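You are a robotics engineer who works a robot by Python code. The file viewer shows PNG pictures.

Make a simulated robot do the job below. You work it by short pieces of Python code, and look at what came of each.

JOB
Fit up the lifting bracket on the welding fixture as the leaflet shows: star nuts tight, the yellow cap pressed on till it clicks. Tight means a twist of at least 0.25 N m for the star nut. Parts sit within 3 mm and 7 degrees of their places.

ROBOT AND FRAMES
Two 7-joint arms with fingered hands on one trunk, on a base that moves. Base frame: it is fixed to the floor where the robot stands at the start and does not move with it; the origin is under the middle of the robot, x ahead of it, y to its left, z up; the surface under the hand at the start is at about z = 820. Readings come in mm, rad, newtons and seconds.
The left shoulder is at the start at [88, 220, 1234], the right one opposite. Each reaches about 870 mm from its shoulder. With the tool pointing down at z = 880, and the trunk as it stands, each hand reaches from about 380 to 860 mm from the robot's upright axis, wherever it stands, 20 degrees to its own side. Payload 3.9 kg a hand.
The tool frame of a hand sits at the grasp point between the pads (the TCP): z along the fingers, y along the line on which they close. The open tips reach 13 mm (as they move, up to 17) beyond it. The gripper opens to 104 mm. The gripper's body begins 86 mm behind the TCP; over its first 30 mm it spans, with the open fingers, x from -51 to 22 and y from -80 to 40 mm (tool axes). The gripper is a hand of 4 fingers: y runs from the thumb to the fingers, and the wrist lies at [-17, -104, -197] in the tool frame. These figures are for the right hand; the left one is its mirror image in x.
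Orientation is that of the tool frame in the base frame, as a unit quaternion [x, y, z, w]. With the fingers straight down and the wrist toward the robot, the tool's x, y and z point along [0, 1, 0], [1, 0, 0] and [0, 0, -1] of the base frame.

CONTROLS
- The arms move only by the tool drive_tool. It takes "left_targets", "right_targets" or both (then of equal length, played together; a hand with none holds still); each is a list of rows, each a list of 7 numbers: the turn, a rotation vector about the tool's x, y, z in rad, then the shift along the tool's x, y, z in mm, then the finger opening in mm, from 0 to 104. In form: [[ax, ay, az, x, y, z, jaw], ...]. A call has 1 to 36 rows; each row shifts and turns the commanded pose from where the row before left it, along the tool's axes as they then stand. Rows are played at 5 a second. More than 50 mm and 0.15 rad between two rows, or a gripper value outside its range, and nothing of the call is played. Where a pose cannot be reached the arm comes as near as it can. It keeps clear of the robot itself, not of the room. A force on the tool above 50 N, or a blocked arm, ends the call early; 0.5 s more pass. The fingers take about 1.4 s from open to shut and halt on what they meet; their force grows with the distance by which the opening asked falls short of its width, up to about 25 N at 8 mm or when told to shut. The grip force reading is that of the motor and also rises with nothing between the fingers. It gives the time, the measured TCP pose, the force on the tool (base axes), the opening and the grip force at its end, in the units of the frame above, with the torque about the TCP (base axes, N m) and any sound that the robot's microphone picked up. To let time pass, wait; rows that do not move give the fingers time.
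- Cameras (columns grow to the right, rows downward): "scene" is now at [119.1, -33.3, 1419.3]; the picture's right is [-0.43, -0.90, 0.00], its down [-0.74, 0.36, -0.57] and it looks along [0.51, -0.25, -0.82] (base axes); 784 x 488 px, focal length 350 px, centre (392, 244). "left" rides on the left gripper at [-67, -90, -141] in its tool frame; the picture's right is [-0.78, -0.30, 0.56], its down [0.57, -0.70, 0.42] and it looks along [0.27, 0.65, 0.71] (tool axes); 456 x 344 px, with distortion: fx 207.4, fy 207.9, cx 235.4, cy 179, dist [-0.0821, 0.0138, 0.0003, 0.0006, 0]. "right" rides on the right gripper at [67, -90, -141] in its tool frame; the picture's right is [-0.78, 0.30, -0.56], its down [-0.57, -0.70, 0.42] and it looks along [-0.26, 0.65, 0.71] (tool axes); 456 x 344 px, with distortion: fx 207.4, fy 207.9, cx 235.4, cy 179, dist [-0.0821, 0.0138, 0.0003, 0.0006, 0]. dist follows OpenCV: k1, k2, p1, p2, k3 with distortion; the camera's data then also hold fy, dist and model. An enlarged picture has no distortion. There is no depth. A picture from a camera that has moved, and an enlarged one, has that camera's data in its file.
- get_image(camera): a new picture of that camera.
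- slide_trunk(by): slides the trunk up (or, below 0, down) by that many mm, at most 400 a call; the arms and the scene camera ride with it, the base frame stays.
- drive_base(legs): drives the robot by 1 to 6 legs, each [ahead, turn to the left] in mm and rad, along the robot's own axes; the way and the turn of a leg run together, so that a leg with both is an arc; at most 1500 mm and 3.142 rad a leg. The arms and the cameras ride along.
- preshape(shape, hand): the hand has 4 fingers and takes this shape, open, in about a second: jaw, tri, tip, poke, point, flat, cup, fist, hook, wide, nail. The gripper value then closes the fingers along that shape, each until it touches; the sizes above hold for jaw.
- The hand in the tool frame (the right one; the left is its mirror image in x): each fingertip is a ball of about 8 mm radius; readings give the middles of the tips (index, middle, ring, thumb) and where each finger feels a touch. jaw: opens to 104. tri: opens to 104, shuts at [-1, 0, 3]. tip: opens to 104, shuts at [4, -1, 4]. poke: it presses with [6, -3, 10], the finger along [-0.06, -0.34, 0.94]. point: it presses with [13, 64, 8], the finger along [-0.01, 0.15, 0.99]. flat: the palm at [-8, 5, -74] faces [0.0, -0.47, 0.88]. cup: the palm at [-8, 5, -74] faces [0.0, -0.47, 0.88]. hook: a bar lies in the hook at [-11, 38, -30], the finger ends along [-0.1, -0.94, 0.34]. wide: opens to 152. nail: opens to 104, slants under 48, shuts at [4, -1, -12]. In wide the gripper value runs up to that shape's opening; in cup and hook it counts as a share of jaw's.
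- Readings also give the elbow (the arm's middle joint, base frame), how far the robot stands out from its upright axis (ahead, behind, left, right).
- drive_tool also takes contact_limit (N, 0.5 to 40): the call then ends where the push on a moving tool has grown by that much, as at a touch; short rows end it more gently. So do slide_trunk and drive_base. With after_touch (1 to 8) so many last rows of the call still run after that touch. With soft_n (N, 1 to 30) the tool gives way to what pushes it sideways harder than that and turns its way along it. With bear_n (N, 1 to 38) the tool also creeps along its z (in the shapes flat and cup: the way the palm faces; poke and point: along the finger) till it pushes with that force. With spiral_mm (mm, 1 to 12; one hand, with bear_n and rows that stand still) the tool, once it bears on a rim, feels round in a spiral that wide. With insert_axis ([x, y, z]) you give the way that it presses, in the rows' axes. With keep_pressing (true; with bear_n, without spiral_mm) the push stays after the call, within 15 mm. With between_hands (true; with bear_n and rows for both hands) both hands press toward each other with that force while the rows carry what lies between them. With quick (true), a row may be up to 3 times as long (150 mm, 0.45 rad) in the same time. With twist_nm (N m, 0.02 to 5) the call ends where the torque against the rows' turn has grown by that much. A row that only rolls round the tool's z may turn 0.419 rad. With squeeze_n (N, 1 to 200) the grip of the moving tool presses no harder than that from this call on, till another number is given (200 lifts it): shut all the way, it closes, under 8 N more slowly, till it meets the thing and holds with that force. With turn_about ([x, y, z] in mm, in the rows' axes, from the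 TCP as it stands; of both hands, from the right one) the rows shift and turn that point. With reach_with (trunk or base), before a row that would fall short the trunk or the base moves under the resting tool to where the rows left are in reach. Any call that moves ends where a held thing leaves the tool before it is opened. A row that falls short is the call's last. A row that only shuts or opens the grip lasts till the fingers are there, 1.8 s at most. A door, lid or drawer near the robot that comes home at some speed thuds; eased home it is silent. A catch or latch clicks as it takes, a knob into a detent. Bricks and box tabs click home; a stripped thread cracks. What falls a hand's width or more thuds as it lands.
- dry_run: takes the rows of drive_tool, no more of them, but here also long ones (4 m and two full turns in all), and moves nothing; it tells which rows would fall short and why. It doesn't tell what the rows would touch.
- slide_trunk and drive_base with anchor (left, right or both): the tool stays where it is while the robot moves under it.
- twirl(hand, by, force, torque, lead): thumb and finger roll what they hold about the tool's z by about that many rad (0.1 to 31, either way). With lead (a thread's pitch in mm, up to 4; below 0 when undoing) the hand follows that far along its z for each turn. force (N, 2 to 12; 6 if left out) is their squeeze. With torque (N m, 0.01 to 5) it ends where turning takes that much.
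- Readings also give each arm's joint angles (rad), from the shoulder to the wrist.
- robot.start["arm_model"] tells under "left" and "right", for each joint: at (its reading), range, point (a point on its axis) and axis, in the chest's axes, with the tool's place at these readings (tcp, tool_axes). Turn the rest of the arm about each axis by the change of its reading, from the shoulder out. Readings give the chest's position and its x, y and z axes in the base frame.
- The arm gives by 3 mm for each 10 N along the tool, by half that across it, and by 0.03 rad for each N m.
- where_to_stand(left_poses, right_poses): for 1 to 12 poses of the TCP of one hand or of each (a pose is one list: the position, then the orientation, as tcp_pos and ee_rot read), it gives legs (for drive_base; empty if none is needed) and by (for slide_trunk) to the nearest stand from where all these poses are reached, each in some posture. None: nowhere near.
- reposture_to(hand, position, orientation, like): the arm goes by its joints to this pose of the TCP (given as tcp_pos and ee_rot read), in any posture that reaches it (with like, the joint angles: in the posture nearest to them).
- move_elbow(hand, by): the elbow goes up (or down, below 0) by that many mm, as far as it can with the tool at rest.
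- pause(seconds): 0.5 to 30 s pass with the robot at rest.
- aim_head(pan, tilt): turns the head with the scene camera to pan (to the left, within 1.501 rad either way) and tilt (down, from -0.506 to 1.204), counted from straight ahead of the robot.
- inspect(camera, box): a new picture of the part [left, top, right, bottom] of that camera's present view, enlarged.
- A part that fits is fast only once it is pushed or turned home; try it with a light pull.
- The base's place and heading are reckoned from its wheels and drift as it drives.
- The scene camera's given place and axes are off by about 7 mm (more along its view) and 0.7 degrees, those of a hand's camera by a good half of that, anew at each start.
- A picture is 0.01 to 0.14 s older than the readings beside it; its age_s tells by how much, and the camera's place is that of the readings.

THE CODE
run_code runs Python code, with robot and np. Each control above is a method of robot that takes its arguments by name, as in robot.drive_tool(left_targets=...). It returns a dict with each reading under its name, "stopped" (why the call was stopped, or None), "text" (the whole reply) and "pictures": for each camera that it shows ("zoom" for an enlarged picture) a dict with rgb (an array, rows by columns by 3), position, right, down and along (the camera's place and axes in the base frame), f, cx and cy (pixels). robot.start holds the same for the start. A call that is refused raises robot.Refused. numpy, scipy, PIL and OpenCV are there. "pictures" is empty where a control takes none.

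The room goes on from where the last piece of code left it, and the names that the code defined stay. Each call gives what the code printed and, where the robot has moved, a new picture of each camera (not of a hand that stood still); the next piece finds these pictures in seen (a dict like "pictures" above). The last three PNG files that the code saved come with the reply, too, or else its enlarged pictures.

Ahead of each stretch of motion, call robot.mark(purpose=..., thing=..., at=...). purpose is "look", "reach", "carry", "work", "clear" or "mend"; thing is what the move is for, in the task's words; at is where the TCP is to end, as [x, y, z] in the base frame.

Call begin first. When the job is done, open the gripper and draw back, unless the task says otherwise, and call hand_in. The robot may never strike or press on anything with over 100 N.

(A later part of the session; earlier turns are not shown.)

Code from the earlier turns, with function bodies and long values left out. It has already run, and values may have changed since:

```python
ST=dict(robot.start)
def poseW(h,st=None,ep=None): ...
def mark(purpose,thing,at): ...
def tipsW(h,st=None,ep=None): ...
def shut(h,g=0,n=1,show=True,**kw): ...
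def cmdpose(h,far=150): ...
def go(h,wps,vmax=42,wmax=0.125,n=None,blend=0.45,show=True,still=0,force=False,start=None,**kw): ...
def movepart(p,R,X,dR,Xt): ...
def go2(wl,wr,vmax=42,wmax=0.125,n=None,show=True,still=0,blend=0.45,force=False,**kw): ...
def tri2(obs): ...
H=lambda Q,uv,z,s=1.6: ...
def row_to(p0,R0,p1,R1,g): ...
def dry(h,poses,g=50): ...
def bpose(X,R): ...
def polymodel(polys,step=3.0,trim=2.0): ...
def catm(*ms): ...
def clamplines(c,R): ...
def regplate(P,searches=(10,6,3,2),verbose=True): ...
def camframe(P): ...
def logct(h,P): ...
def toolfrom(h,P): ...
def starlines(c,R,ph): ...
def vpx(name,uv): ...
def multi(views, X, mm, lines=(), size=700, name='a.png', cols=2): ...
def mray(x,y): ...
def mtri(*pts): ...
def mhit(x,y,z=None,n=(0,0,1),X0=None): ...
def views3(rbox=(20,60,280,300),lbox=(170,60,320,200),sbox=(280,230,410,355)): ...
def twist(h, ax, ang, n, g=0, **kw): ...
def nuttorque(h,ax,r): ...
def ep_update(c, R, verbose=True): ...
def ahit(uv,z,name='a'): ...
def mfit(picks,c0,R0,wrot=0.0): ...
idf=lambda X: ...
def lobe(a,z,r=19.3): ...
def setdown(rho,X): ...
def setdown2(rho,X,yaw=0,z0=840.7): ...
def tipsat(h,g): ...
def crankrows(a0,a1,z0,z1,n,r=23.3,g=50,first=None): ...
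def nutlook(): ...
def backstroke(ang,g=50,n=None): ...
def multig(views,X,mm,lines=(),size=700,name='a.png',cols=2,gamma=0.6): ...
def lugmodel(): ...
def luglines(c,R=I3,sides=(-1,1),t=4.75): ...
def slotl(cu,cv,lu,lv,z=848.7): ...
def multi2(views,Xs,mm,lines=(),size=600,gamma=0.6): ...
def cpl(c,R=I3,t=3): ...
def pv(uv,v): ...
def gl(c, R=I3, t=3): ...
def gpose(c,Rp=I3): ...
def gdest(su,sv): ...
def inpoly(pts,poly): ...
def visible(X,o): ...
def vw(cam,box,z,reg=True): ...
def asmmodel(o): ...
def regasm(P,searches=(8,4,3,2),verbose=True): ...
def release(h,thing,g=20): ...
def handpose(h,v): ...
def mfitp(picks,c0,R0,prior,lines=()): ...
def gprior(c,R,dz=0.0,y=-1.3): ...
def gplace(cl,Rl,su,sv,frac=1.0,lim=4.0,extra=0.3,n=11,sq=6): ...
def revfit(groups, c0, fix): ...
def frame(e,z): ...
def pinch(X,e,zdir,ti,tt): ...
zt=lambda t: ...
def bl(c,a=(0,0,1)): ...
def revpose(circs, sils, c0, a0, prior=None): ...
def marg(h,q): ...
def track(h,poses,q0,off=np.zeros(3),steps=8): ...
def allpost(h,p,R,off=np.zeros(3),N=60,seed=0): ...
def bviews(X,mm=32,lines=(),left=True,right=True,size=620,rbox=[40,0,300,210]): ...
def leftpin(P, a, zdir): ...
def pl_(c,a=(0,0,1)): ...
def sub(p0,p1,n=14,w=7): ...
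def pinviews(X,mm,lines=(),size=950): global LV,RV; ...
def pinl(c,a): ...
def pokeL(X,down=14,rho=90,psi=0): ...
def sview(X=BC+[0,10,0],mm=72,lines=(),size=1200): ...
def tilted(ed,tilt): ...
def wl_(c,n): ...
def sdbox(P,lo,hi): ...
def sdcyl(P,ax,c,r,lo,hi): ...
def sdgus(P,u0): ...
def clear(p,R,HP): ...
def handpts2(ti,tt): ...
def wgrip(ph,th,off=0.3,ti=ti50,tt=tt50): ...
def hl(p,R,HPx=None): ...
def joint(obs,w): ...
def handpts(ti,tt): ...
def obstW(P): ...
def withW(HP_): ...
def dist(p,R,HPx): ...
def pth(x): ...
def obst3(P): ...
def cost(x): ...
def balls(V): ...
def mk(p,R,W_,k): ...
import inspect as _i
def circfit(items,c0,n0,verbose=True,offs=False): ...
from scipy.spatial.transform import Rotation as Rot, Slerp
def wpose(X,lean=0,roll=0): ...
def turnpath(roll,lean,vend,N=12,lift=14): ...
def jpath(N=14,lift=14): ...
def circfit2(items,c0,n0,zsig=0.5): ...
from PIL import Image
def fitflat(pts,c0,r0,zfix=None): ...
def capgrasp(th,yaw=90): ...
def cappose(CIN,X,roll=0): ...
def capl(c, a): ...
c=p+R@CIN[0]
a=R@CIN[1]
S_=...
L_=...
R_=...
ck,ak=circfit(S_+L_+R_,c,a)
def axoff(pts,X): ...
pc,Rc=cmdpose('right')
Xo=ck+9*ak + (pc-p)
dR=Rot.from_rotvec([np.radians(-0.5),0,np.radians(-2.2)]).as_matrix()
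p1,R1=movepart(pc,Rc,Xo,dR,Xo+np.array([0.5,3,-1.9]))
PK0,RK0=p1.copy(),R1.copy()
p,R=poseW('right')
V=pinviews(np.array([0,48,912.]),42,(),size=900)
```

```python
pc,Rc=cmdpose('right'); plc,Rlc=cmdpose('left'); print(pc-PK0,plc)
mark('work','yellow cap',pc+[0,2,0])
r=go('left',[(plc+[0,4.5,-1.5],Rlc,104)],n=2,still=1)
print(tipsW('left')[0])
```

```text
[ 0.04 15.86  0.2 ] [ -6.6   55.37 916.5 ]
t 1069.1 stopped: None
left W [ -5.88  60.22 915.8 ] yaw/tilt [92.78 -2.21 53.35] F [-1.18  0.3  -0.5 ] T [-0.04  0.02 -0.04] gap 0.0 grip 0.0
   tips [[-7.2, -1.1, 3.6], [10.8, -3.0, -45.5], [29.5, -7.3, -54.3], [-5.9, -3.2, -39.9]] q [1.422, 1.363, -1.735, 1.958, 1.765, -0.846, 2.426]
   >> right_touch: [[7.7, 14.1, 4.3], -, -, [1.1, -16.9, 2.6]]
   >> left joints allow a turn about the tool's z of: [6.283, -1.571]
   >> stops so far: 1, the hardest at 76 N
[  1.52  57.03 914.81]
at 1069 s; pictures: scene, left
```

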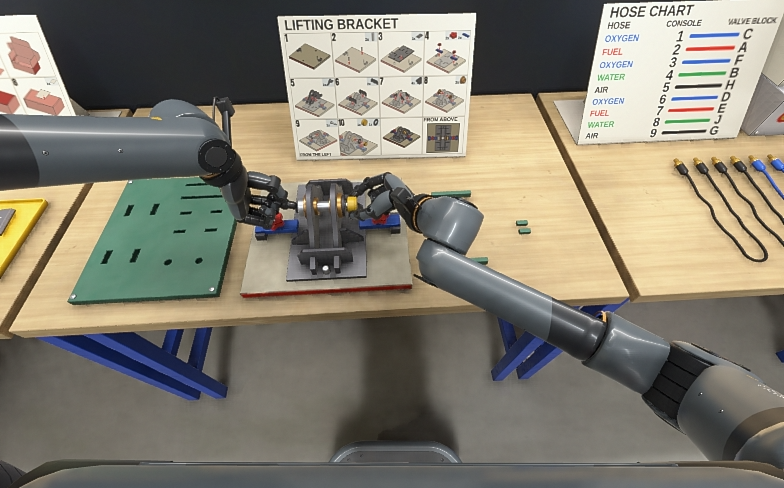

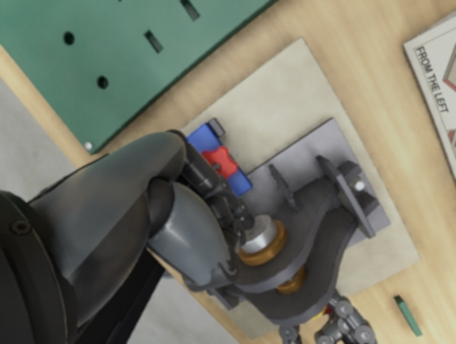

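```python
pc,Rc=cmdpose('right'); plc,Rlc=cmdpose('left'); PRS=(pc.copy(),plc.copy())
mark('work','yellow cap',pc+[0,7.3,0])
r=go2([(plc+[-0.7,-3.5,-1.8],Rlc,104),(plc+[-0.7,-7.5,-1.8],Rlc,104)],[(pc+[0,3.3,0],Rc,0),(pc+[0,7.3,0],Rc,0)],n=6,still=2,contact_limit=14)
print(r['text'][-700:])
V=pinviews(np.array([0,0,912.]),80,(),size=900)
multig([V[0]],np.array([0,0,912.]),85,(),size=1500,gamma=0.6,cols=1)
```

```text
t 1070.9 stopped: None
left W [ -8.04  55.22 914.  ] yaw/tilt [92.92 -2.22 53.09] F [0.15 2.95 0.5 ] T [-0.02 -0.03  0.03] gap 0.0 grip 0.1
   tips [[-6.9, -0.4, 3.1], [10.8, -3.0, -45.5], [29.5, -7.3, -54.3], [-5.9, -3.2, -39.9]] q [1.421, 1.354, -1.737, 1.962, 1.752, -0.843, 2.445]
right W [  0.47 -56.01 909.1 ] yaw/tilt [-9.75 56.82  1.18] F [ 1.02 -3.78  0.8 ] T [ 0.03  0.04 -0.01] gap 25.6 grip 13.8
   tips [[7.7, 19.4, 4.1], [-10.9, -2.5, -57.1], [-30.6, -5.0, -63.7], [-2.3, -21.8, 1.9]] q [0.426, 0.531, -0.948, 1.789, 0.133, -0.546, 1.789]
   >> left_mean force: [1.14, 3.0, 0.19]
   >> left_touch: [[-6.5, -4.6, 7.7], -, -, -]
   >> right_mean force: [-1.15, -3.4, 1.21]
   >> right_touch: [[8.3, 14.2, 3.5], -, -, [-1.0, -15.3, 1.5]]
   >> left joints allow a turn about the tool's z of: [6.283, -1.571]
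   >> right joints allow a turn about the tool's z of: [2.443, -6.109]
   >> stops so far: 1, the hardest at 76 N
tips: [[7.7, 19.4, 4.1], [-10.9, -2.5, -57.1], [-30.6, -5.0, -63.7], [-2.3, -21.8, 1.9]]
right_touch: [[8.3, 14.2, 3.5], -, -, [-1.0, -15.3, 1.5]]
right_joint angles: [0.426, 0.531, -0.948, 1.789, 0.133, -0.546, 1.789]
right_elbow: [-35.1, -516.6, 994.1]
left joints allow a turn about the tool's z of: [6.283, -1.571]
right joints allow a turn about the tool's z of: [2.443, -6.109]
trunk travel left (down, up): [-675.0, 265.0]
robot x, y, heading: [-91.6, -123.4, -0.427]
stands out: [624.0, 235.0, 532.0, 412.0]
chest position: [-87.9, -122.6, 1223.2]
chest axes: [[0.9109, -0.4127, 0.0], [0.4127, 0.9109, 0.0], [0.0, 0.0, 1.0]]
head pan, tilt: [0.002, 0.965]
stops so far: 1, the hardest at 76 N
n 373 inl 0.94 c [  1.44   0.24 846.91] ypr [ 0.23 -0.13  0.24]
n 229 inl 0.92 c [  1.11  -1.57 846.99] ypr [ 0.26 -0.62 -0.03]
n 147 inl 0.96 c [  0.85   1.39 846.66] ypr [0.17 0.04 0.16]
at 1071 s; pictures: scene, right, left, a.png
```

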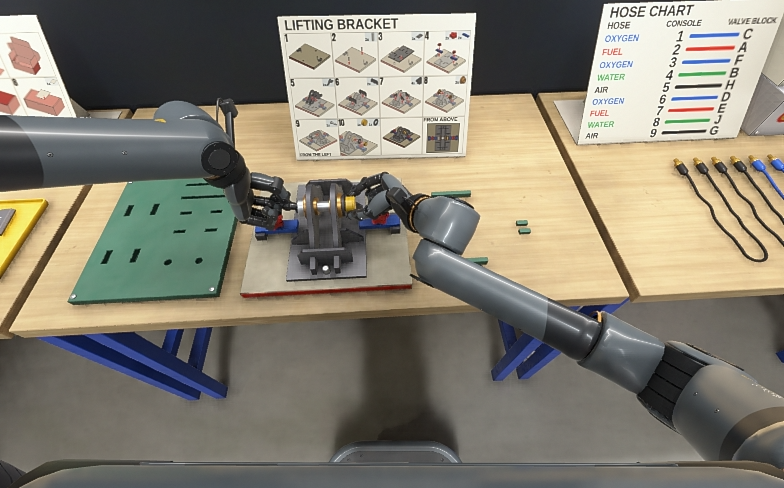

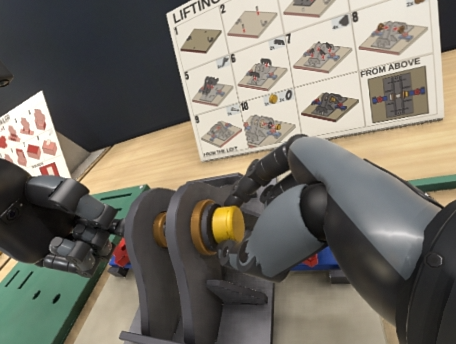

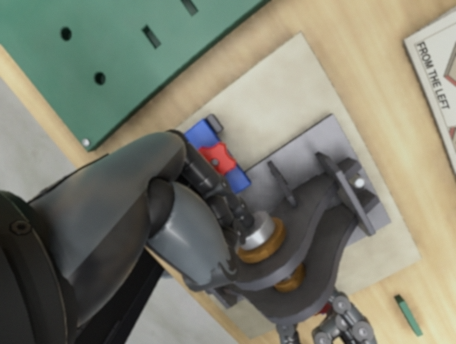

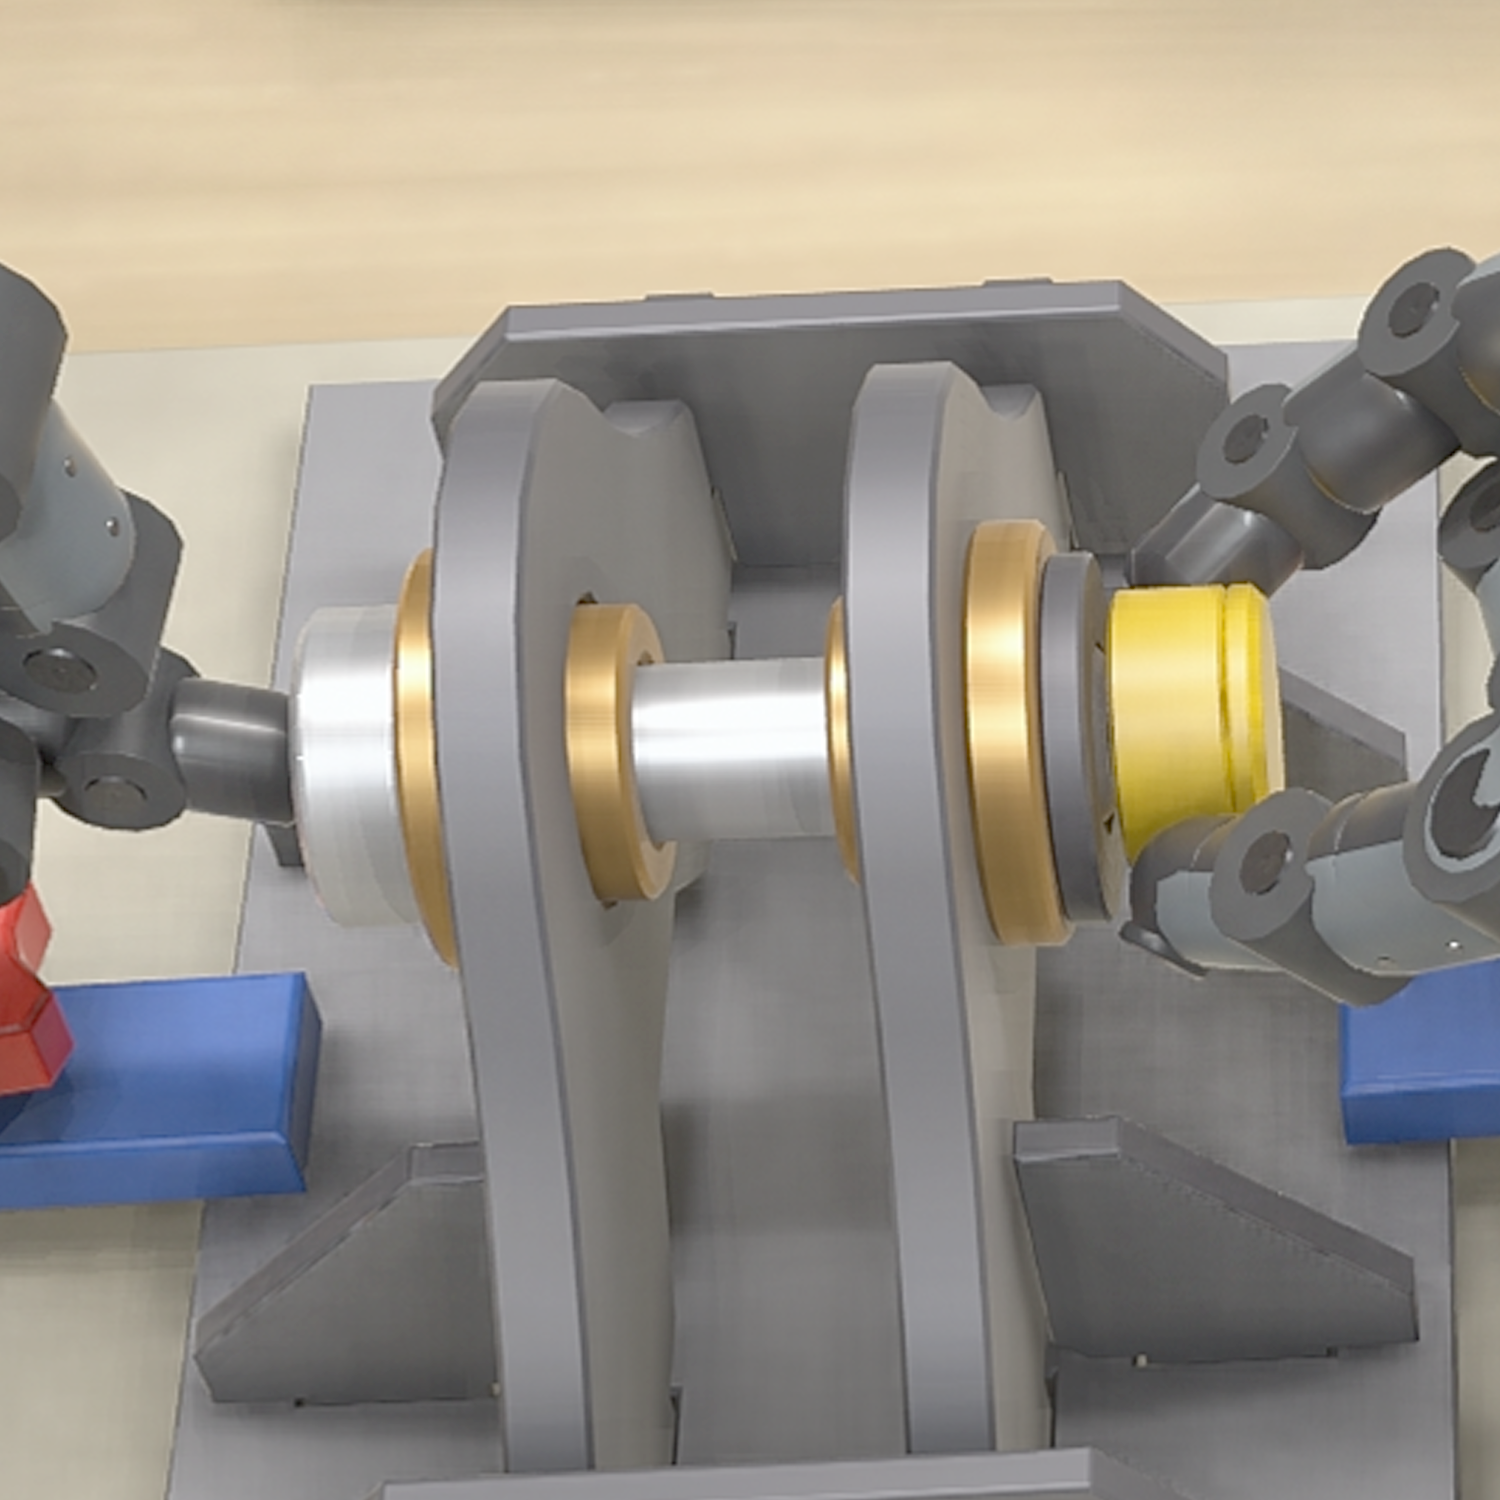

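```python
pc,Rc=cmdpose('right'); plc,Rlc=cmdpose('left'); print(pc-PRS[0],plc-PRS[1])
def sounds(r): print('SOUND:',[l for l in r['text'].split('\n') if any(w in l.lower() for w in ('sound','click','heard','thud','crack'))])
mark('work','yellow cap',PRS[0]+[0,13,0])
r=go2([(PRS[1]+[-0.7,-11.5,-1.8],Rlc,104)],[(PRS[0]+[0,13,0],Rc,0)],n=4,still=2,contact_limit=14)
sounds(r)
V=pinviews(np.array([0,0,912.]),80,(),size=900)
multig([V[0]],np.array([0,0,912.]),85,(),size=1500,gamma=0.6,cols=1)
```

```text
[-0.34  7.28  0.13] [-0.81 -7.55 -1.97]
t 1072.3 stopped: None
left W [ -7.49  55.75 913.7 ] yaw/tilt [93.34 -2.23 52.78] F [-0.36 12.39  2.5 ] T [0.   0.   0.09] gap 0.0 grip 0.0
   tips [[-6.9, -0.4, 3.1], [10.8, -3.0, -45.5], [29.5, -7.3, -54.3], [-5.9, -3.2, -39.9]] q [1.422, 1.353, -1.737, 1.969, 1.742, -0.845, 2.464]
right W [  0.73 -53.34 909.3 ] yaw/tilt [-9.8  56.63  1.15] F [ -1.37 -12.63   0.9 ] T [0.   0.02 0.  ] gap 26.7 grip 13.9
   tips [[7.3, 18.0, 2.4], [-10.9, -2.5, -57.1], [-30.6, -5.0, -63.7], [-3.0, -21.7, 1.4]] q [0.429, 0.518, -0.948, 1.78, 0.127, -0.553, 1.787]
   >> left_mean force: [5.45, 12.22, 2.22]
   >> left_touch: [[-5.9, -3.1, 6.4], -, -, -]
   >> right_mean force: [-6.15, -11.78, 2.11]
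   >> right_touch: [[5.6, 12.7, 2.4], -, -, [-2.5, -16.6, 3.0]]
   >> left joints allow a turn about the tool's z of: [6.283, -1.571]
   >> right joints allow a turn about the tool's z of: [2.443, -6.109]
   >> heard: snap
   >> stops so far: 1, the hardest at 76 N
SOUND: ['heard: snap']
n 366 inl 0.93 c [  1.39   0.2  846.94] ypr [ 0.23 -0.11  0.25]
n 237 inl 0.92 c [  0.39  -0.27 848.13] ypr [ 0.2  -0.6  -0.01]
n 107 inl 0.93 c [ -1.13  -1.31 848.35] ypr [ 0.24 -0.04 -0.01]
at 1072 s; pictures: scene, a.png
```

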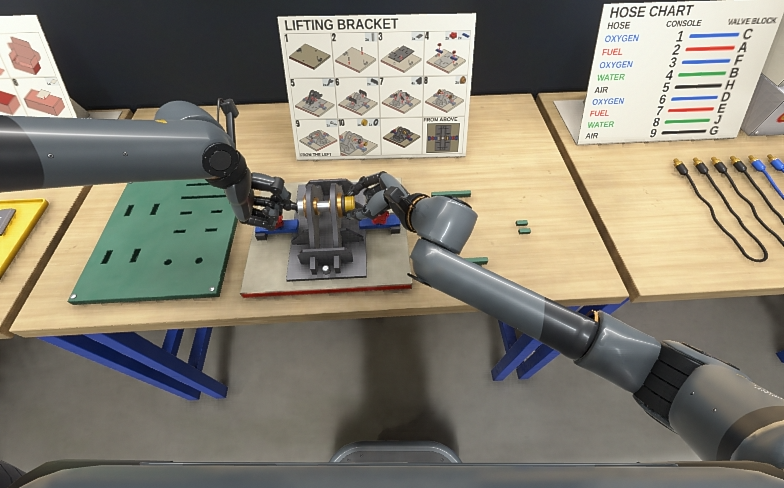

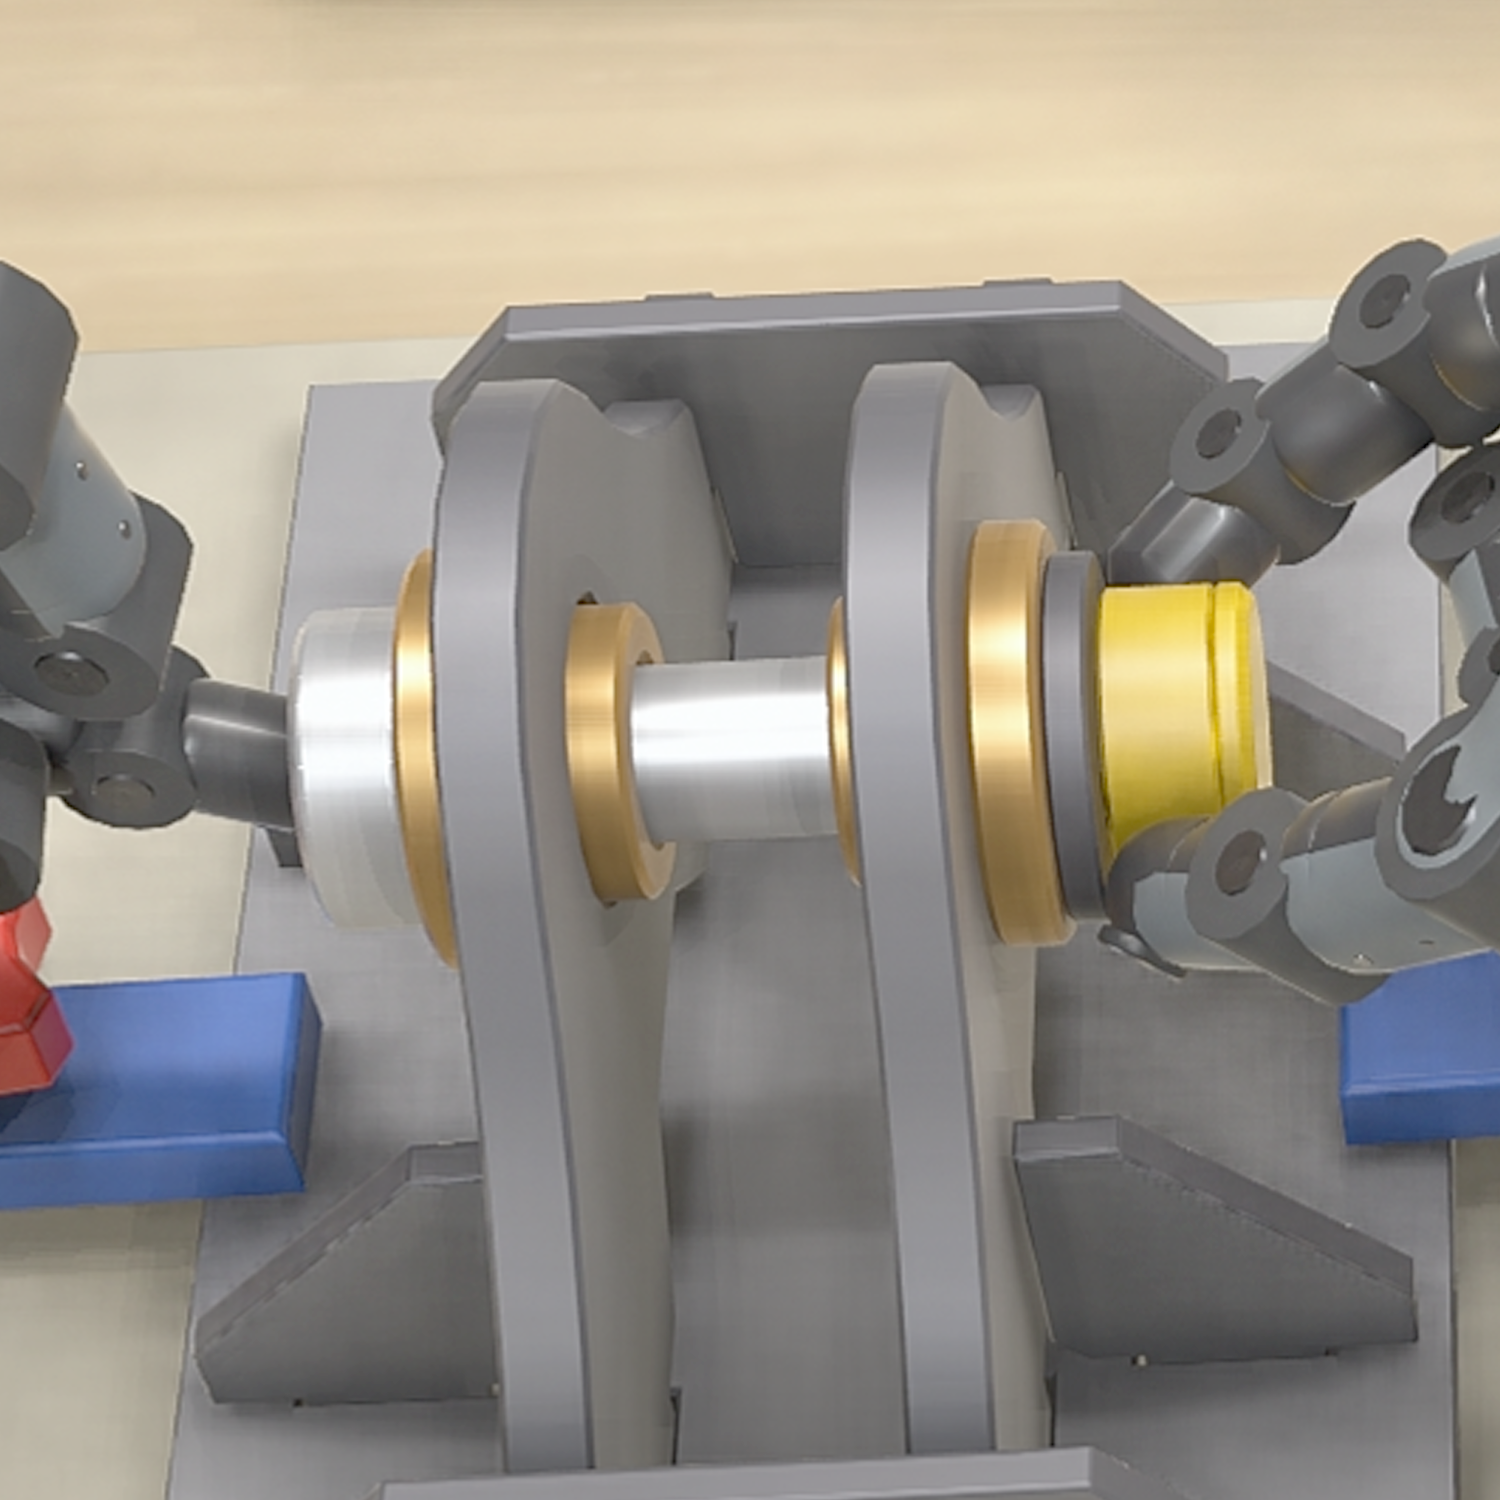

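```python
mark('work','yellow cap',PRS[0]+[0,1.0,0])
r=go2([(PRS[1]+[-0.7,-2.5,-1.8],Rlc,104),(PRS[1]+[-0.7,2,-1.8],Rlc,104)],[(PRS[0]+[0,4.5,0],Rc,0),(PRS[0]+[0,1.0,0],Rc,0)],n=6,still=2)
sounds(r)
V=pinviews(np.array([0,0,912.]),80,(),size=900)
multig([V[0]],np.array([0,0,912.]),85,(),size=1500,gamma=0.6,cols=1)
```

```text
t 1074.4 stopped: None
left W [ -7.75  63.68 914.7 ] yaw/tilt [92.77 -2.2  53.24] F [-1.06 -1.16  0.  ] T [-0.03 -0.02  0.02] gap 0.0 grip 0.2
   tips [[-6.7, -0.6, 3.1], [10.8, -3.0, -45.5], [29.5, -7.3, -54.3], [-5.9, -3.2, -39.9]] q [1.412, 1.367, -1.728, 1.957, 1.761, -0.848, 2.421]
right W [  0.86 -57.58 910.1 ] yaw/tilt [-9.56 56.82  1.36] F [-2.16  2.28  0.7 ] T [-0.03  0.03  0.05] gap 25.0 grip 14.0
   tips [[7.3, 18.4, 3.0], [-10.9, -2.5, -57.1], [-30.6, -5.0, -63.7], [-0.3, -22.4, 2.3]] q [0.428, 0.538, -0.946, 1.791, 0.148, -0.539, 1.778]
   >> left_mean force: [0.35, 0.12, 0.18]
   >> right_mean force: [-0.76, 2.48, -0.17]
   >> right_touch: [[6.8, 13.0, 3.4], -, -, [0.3, -16.5, 3.2]]
   >> left joints allow a turn about the tool's z of: [6.283, -1.571]
   >> right joints allow a turn about the tool's z of: [2.443, -6.109]
   >> stops so far: 1, the hardest at 76 N
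SOUND: []
n 363 inl 0.94 c [  1.36   0.02 847.04] ypr [ 0.22 -0.14  0.21]
n 192 inl 0.95 c [  0.35  -1.74 848.41] ypr [ 0.17 -0.02 -0.15]
n 118 inl 0.91 c [ -0.58   0.16 847.06] ypr [ 0.19 -0.01  0.07]
at 1074 s; pictures: scene, right, left, a.png
```

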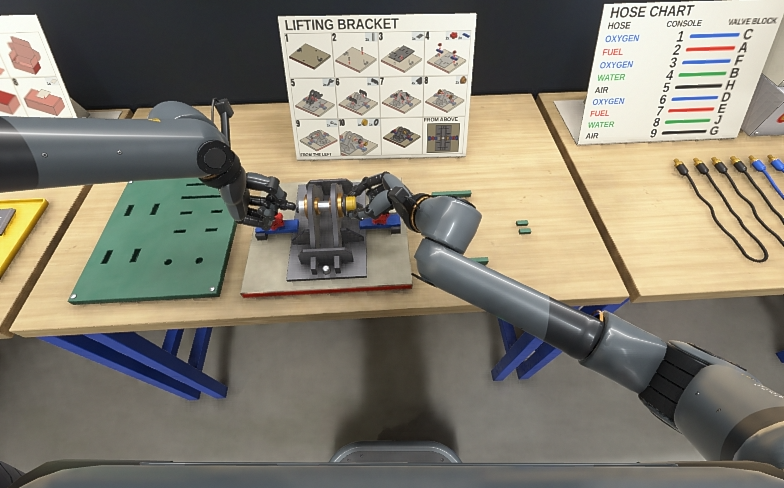

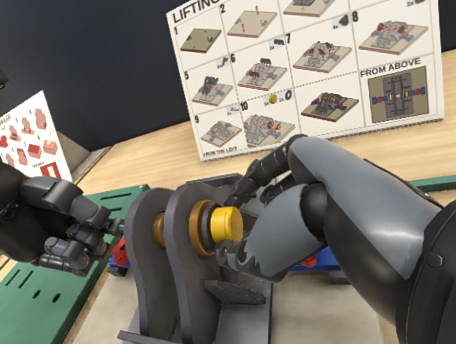

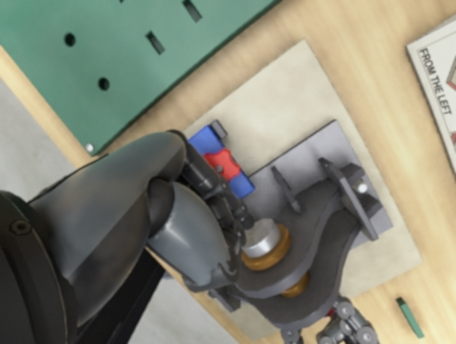

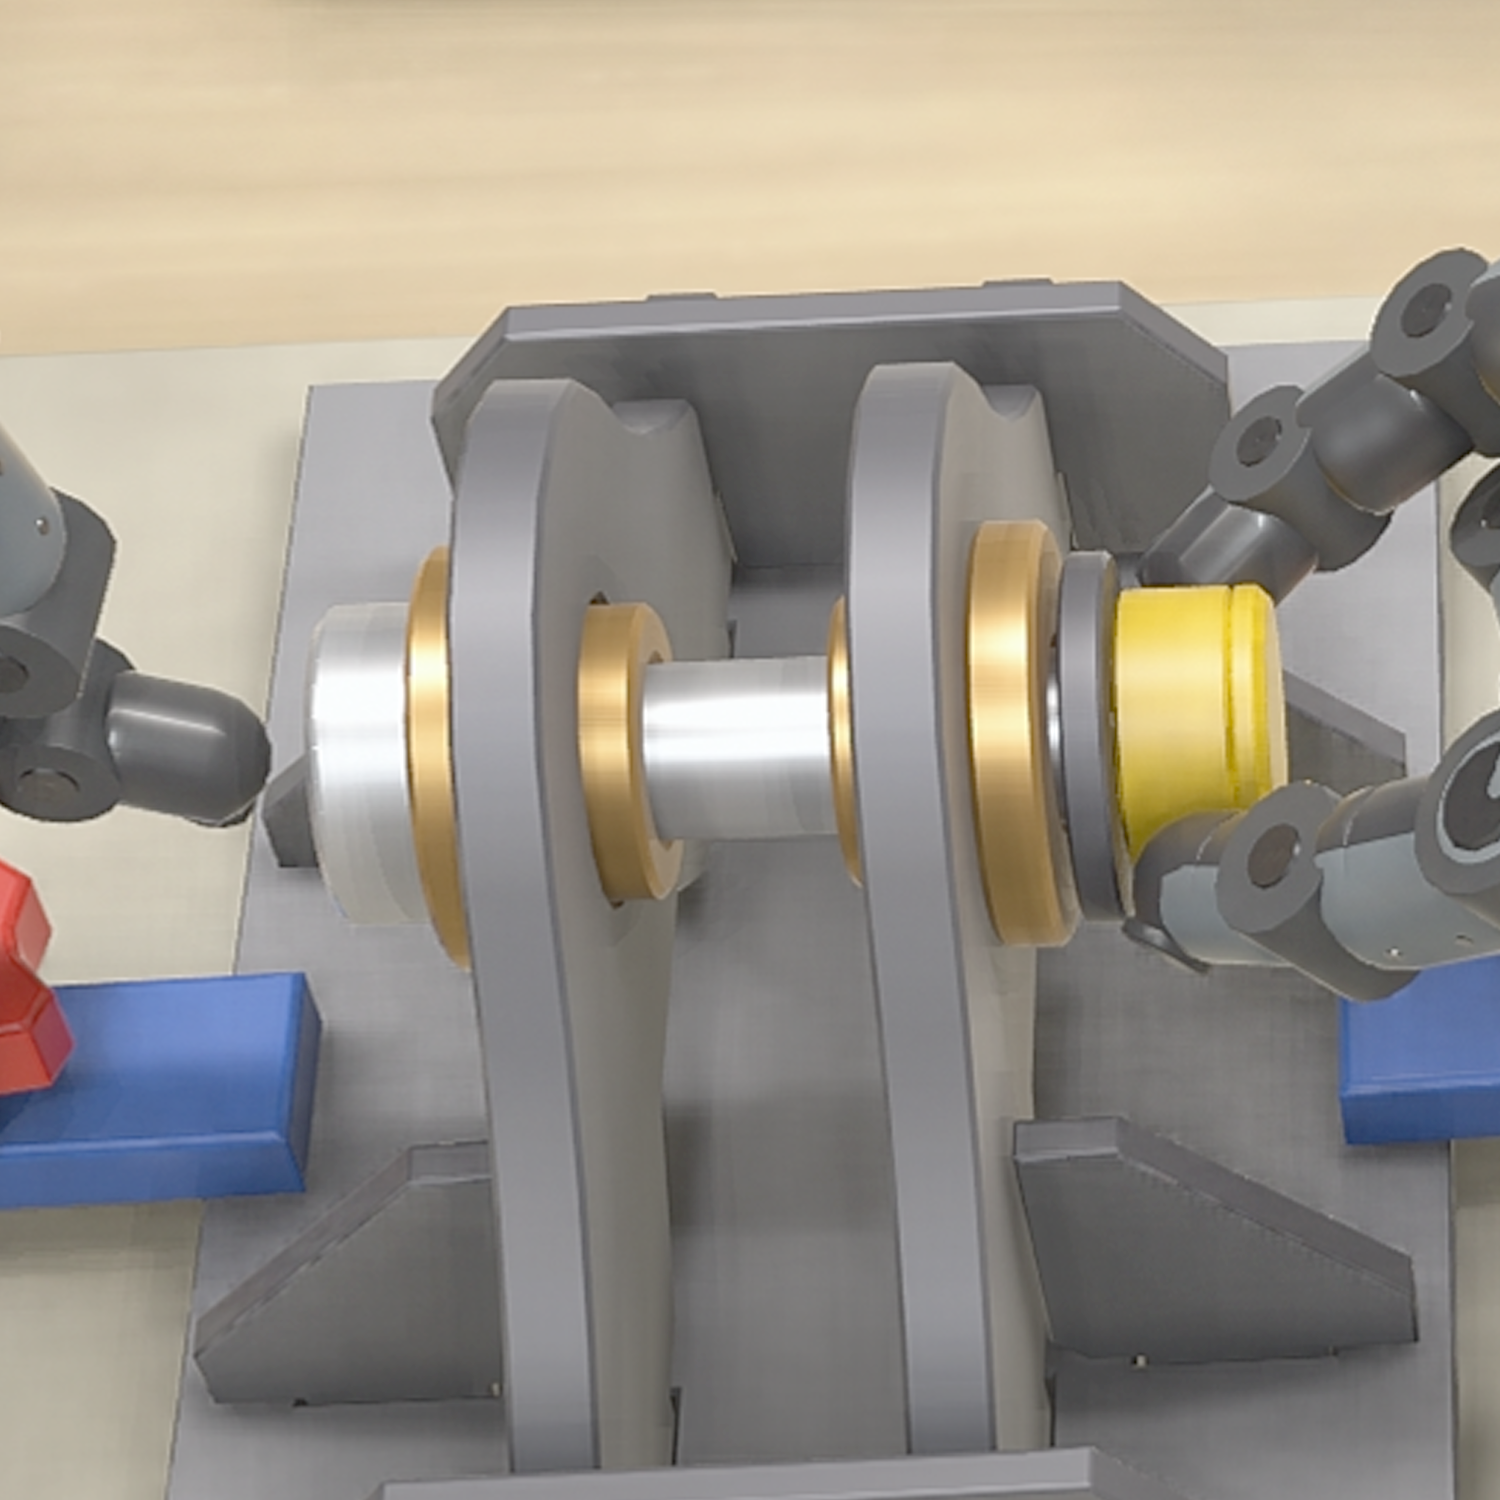

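```python
pc,Rc=cmdpose('right'); plc,Rlc=cmdpose('left')
pn=PRS[0]+[0,4.6,0]
endR=pn+[-40,-110,105]; endL=plc+[-40,100,100]
print(dry('right',[(pn+[0,-25,14],Rc),(endR,Rc)],g=70),dry('left',[(plc+[0,22,14],Rlc),(endL,Rlc)],g=104))
mark('clear','yellow cap',endR)
r=go('right',[(pn,Rc,0)],n=2,show=False); print(ST['right_force'])
r=shut('right',44,n=1,show=False); sounds(r)
r=go2([(plc+[0,22,14],Rlc,104),(endL,Rlc,104)],[(pn+[0,-25,14],Rc,50),(endR,Rc,100)],vmax=22)
sounds(r)
V=pinviews(np.array([0,0,900.]),130,(),size=900)
```

```text
every row is in reach every row is in reach
[-1.6, 1.3, 0.1]
SOUND: []
t 1079.2 stopped: None
left W [ -48.15  162.57 1013.2 ] yaw/tilt [92.88 -2.16 53.36] F [ 0.33 -0.3  -0.5 ] T [0.   0.02 0.01] gap 0.0 grip 0.0
   tips [[-6.7, -0.6, 3.1], [10.8, -3.0, -45.5], [29.5, -7.3, -54.3], [-5.9, -3.2, -39.9]] q [1.484, 1.766, -1.621, 2.091, 1.965, -1.084, 2.169]
right W [ -39.33 -166.4  1014.4 ] yaw/tilt [-9.73 56.75  1.34] F [-0.31  1.38 -0.2 ] T [ 0.    0.02 -0.02] gap 93.0 grip 0.0
   tips [[12.0, 56.1, 4.5], [-10.7, -4.1, -46.2], [-30.1, -6.9, -54.0], [-0.7, -58.1, 2.3]] q [0.387, 1.042, -0.785, 2.243, 0.443, -0.579, 1.817]
   >> left joints allow a turn about the tool's z of: [1.047, -1.571]
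   >> right joints allow a turn about the tool's z of: [1.92, -6.283]
   >> stops so far: 1, the hardest at 76 N
SOUND: []
n 392 inl 0.94 c [  1.56   0.2  846.9 ] ypr [ 0.25 -0.11  0.21]
n 288 inl 0.86 c [  0.4   -2.15 847.88] ypr [ 0.24 -0.03 -0.11]
n 259 inl 0.91 c [ -0.57   0.77 846.09] ypr [0.17 0.06 0.18]
at 1121 s; pictures: scene, right, left, a.png
```

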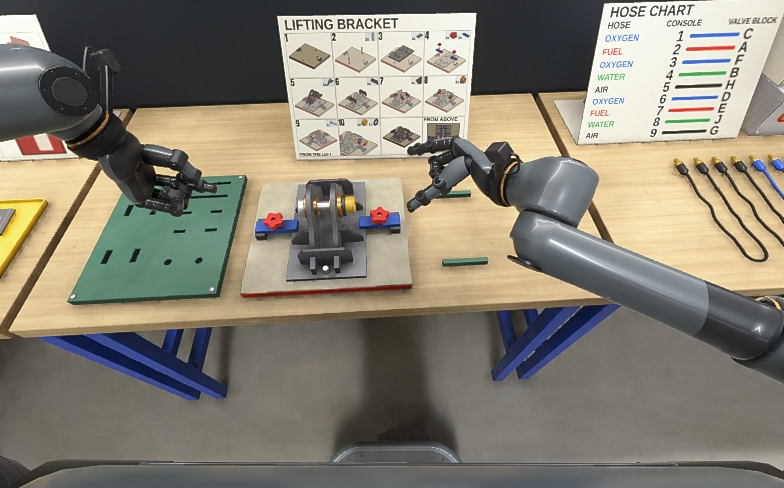

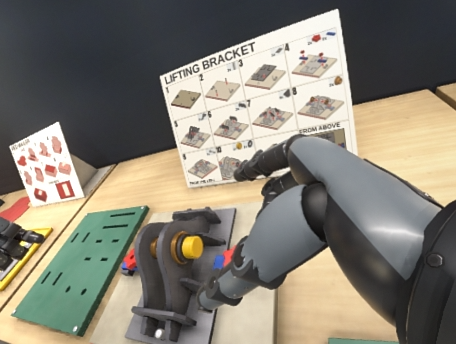

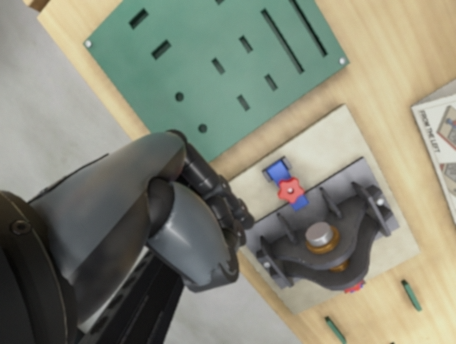

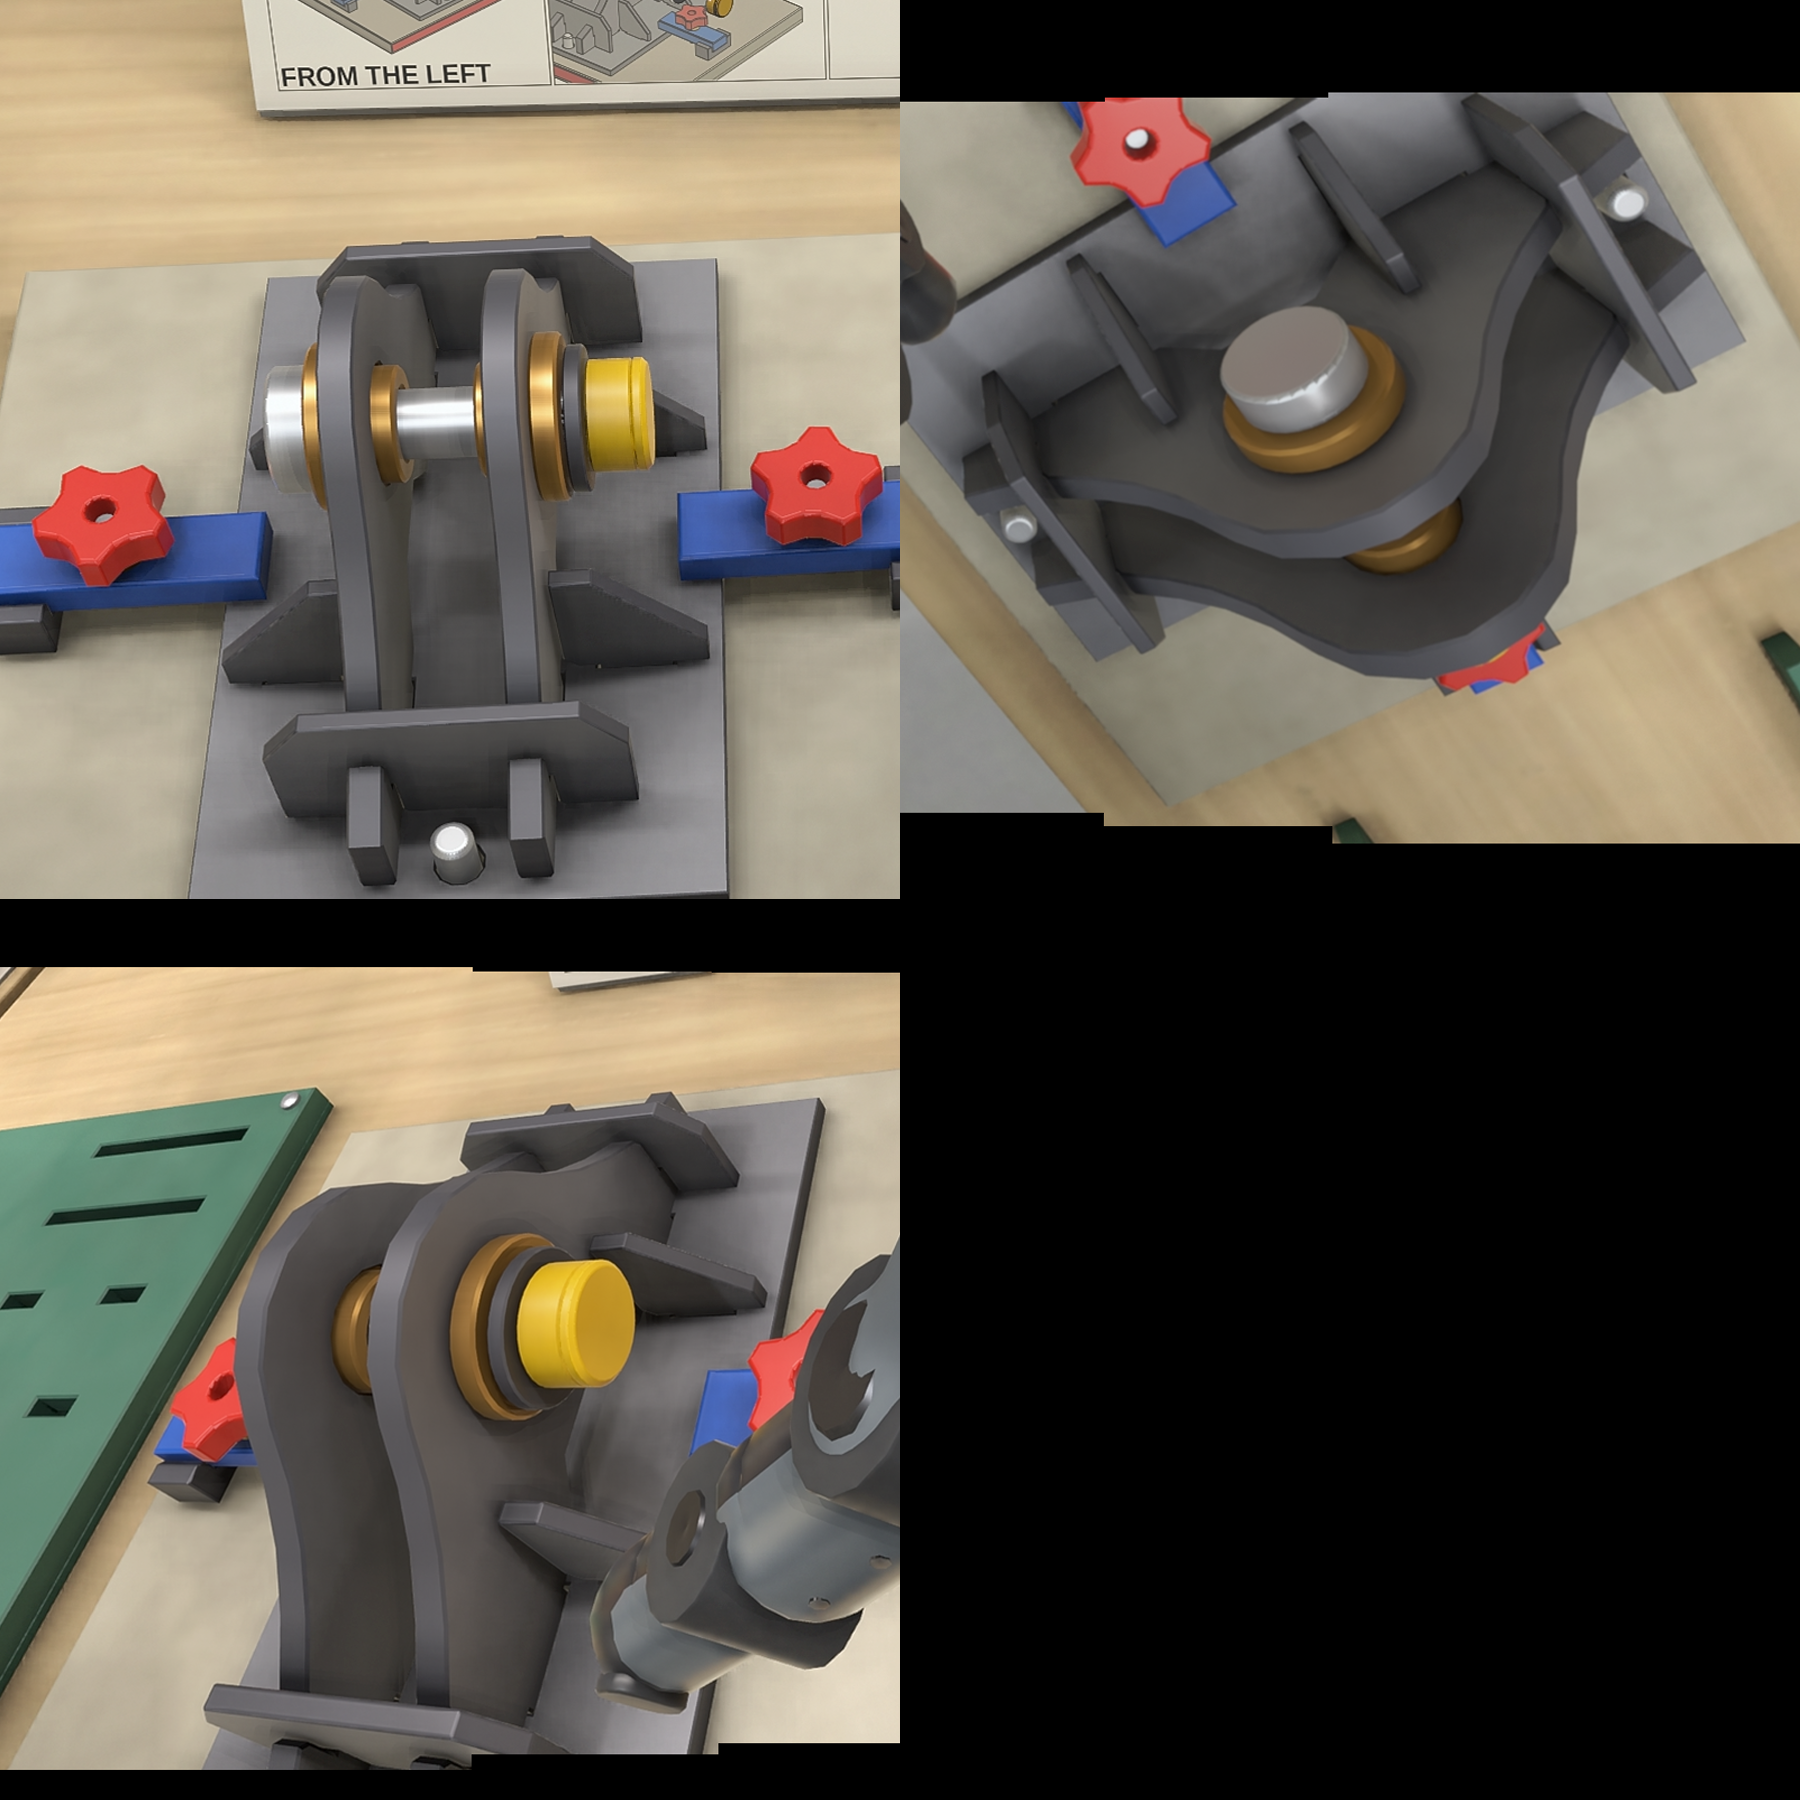

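```python
r1=robot.inspect(camera='scene',box=[270,170,390,285]); 
r2=robot.inspect(camera='scene',box=[270,170,390,285])
print(r1.get('time'),r2.get('time'),r1['text'][:300])
a=r1['pictures']['zoom']['rgb'].astype(float); b=r2['pictures']['zoom']['rgb'].astype(float)
import cv2
d=cv2.GaussianBlur(np.abs(a/a.mean()-b/b.mean()).mean(2),(0,0),2); print(d.max(),np.unravel_index(d.argmax(),d.shape),d.mean())
Image.fromarray(np.hstack([b.astype(np.uint8),np.repeat(np.clip(d*1500,0,255).astype(np.uint8)[:,:,None],3,2)])).save('d.png')
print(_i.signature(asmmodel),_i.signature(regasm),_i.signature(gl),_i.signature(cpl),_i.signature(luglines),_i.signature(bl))
```

```text
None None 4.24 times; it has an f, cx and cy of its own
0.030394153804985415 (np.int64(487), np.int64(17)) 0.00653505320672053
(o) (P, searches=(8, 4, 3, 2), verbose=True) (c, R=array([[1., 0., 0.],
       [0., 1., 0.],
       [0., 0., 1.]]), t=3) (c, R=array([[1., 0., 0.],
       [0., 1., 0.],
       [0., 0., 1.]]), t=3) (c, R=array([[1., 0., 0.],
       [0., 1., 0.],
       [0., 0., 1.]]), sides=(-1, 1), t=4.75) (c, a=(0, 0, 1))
at 1124 s; pictures: d.png
```

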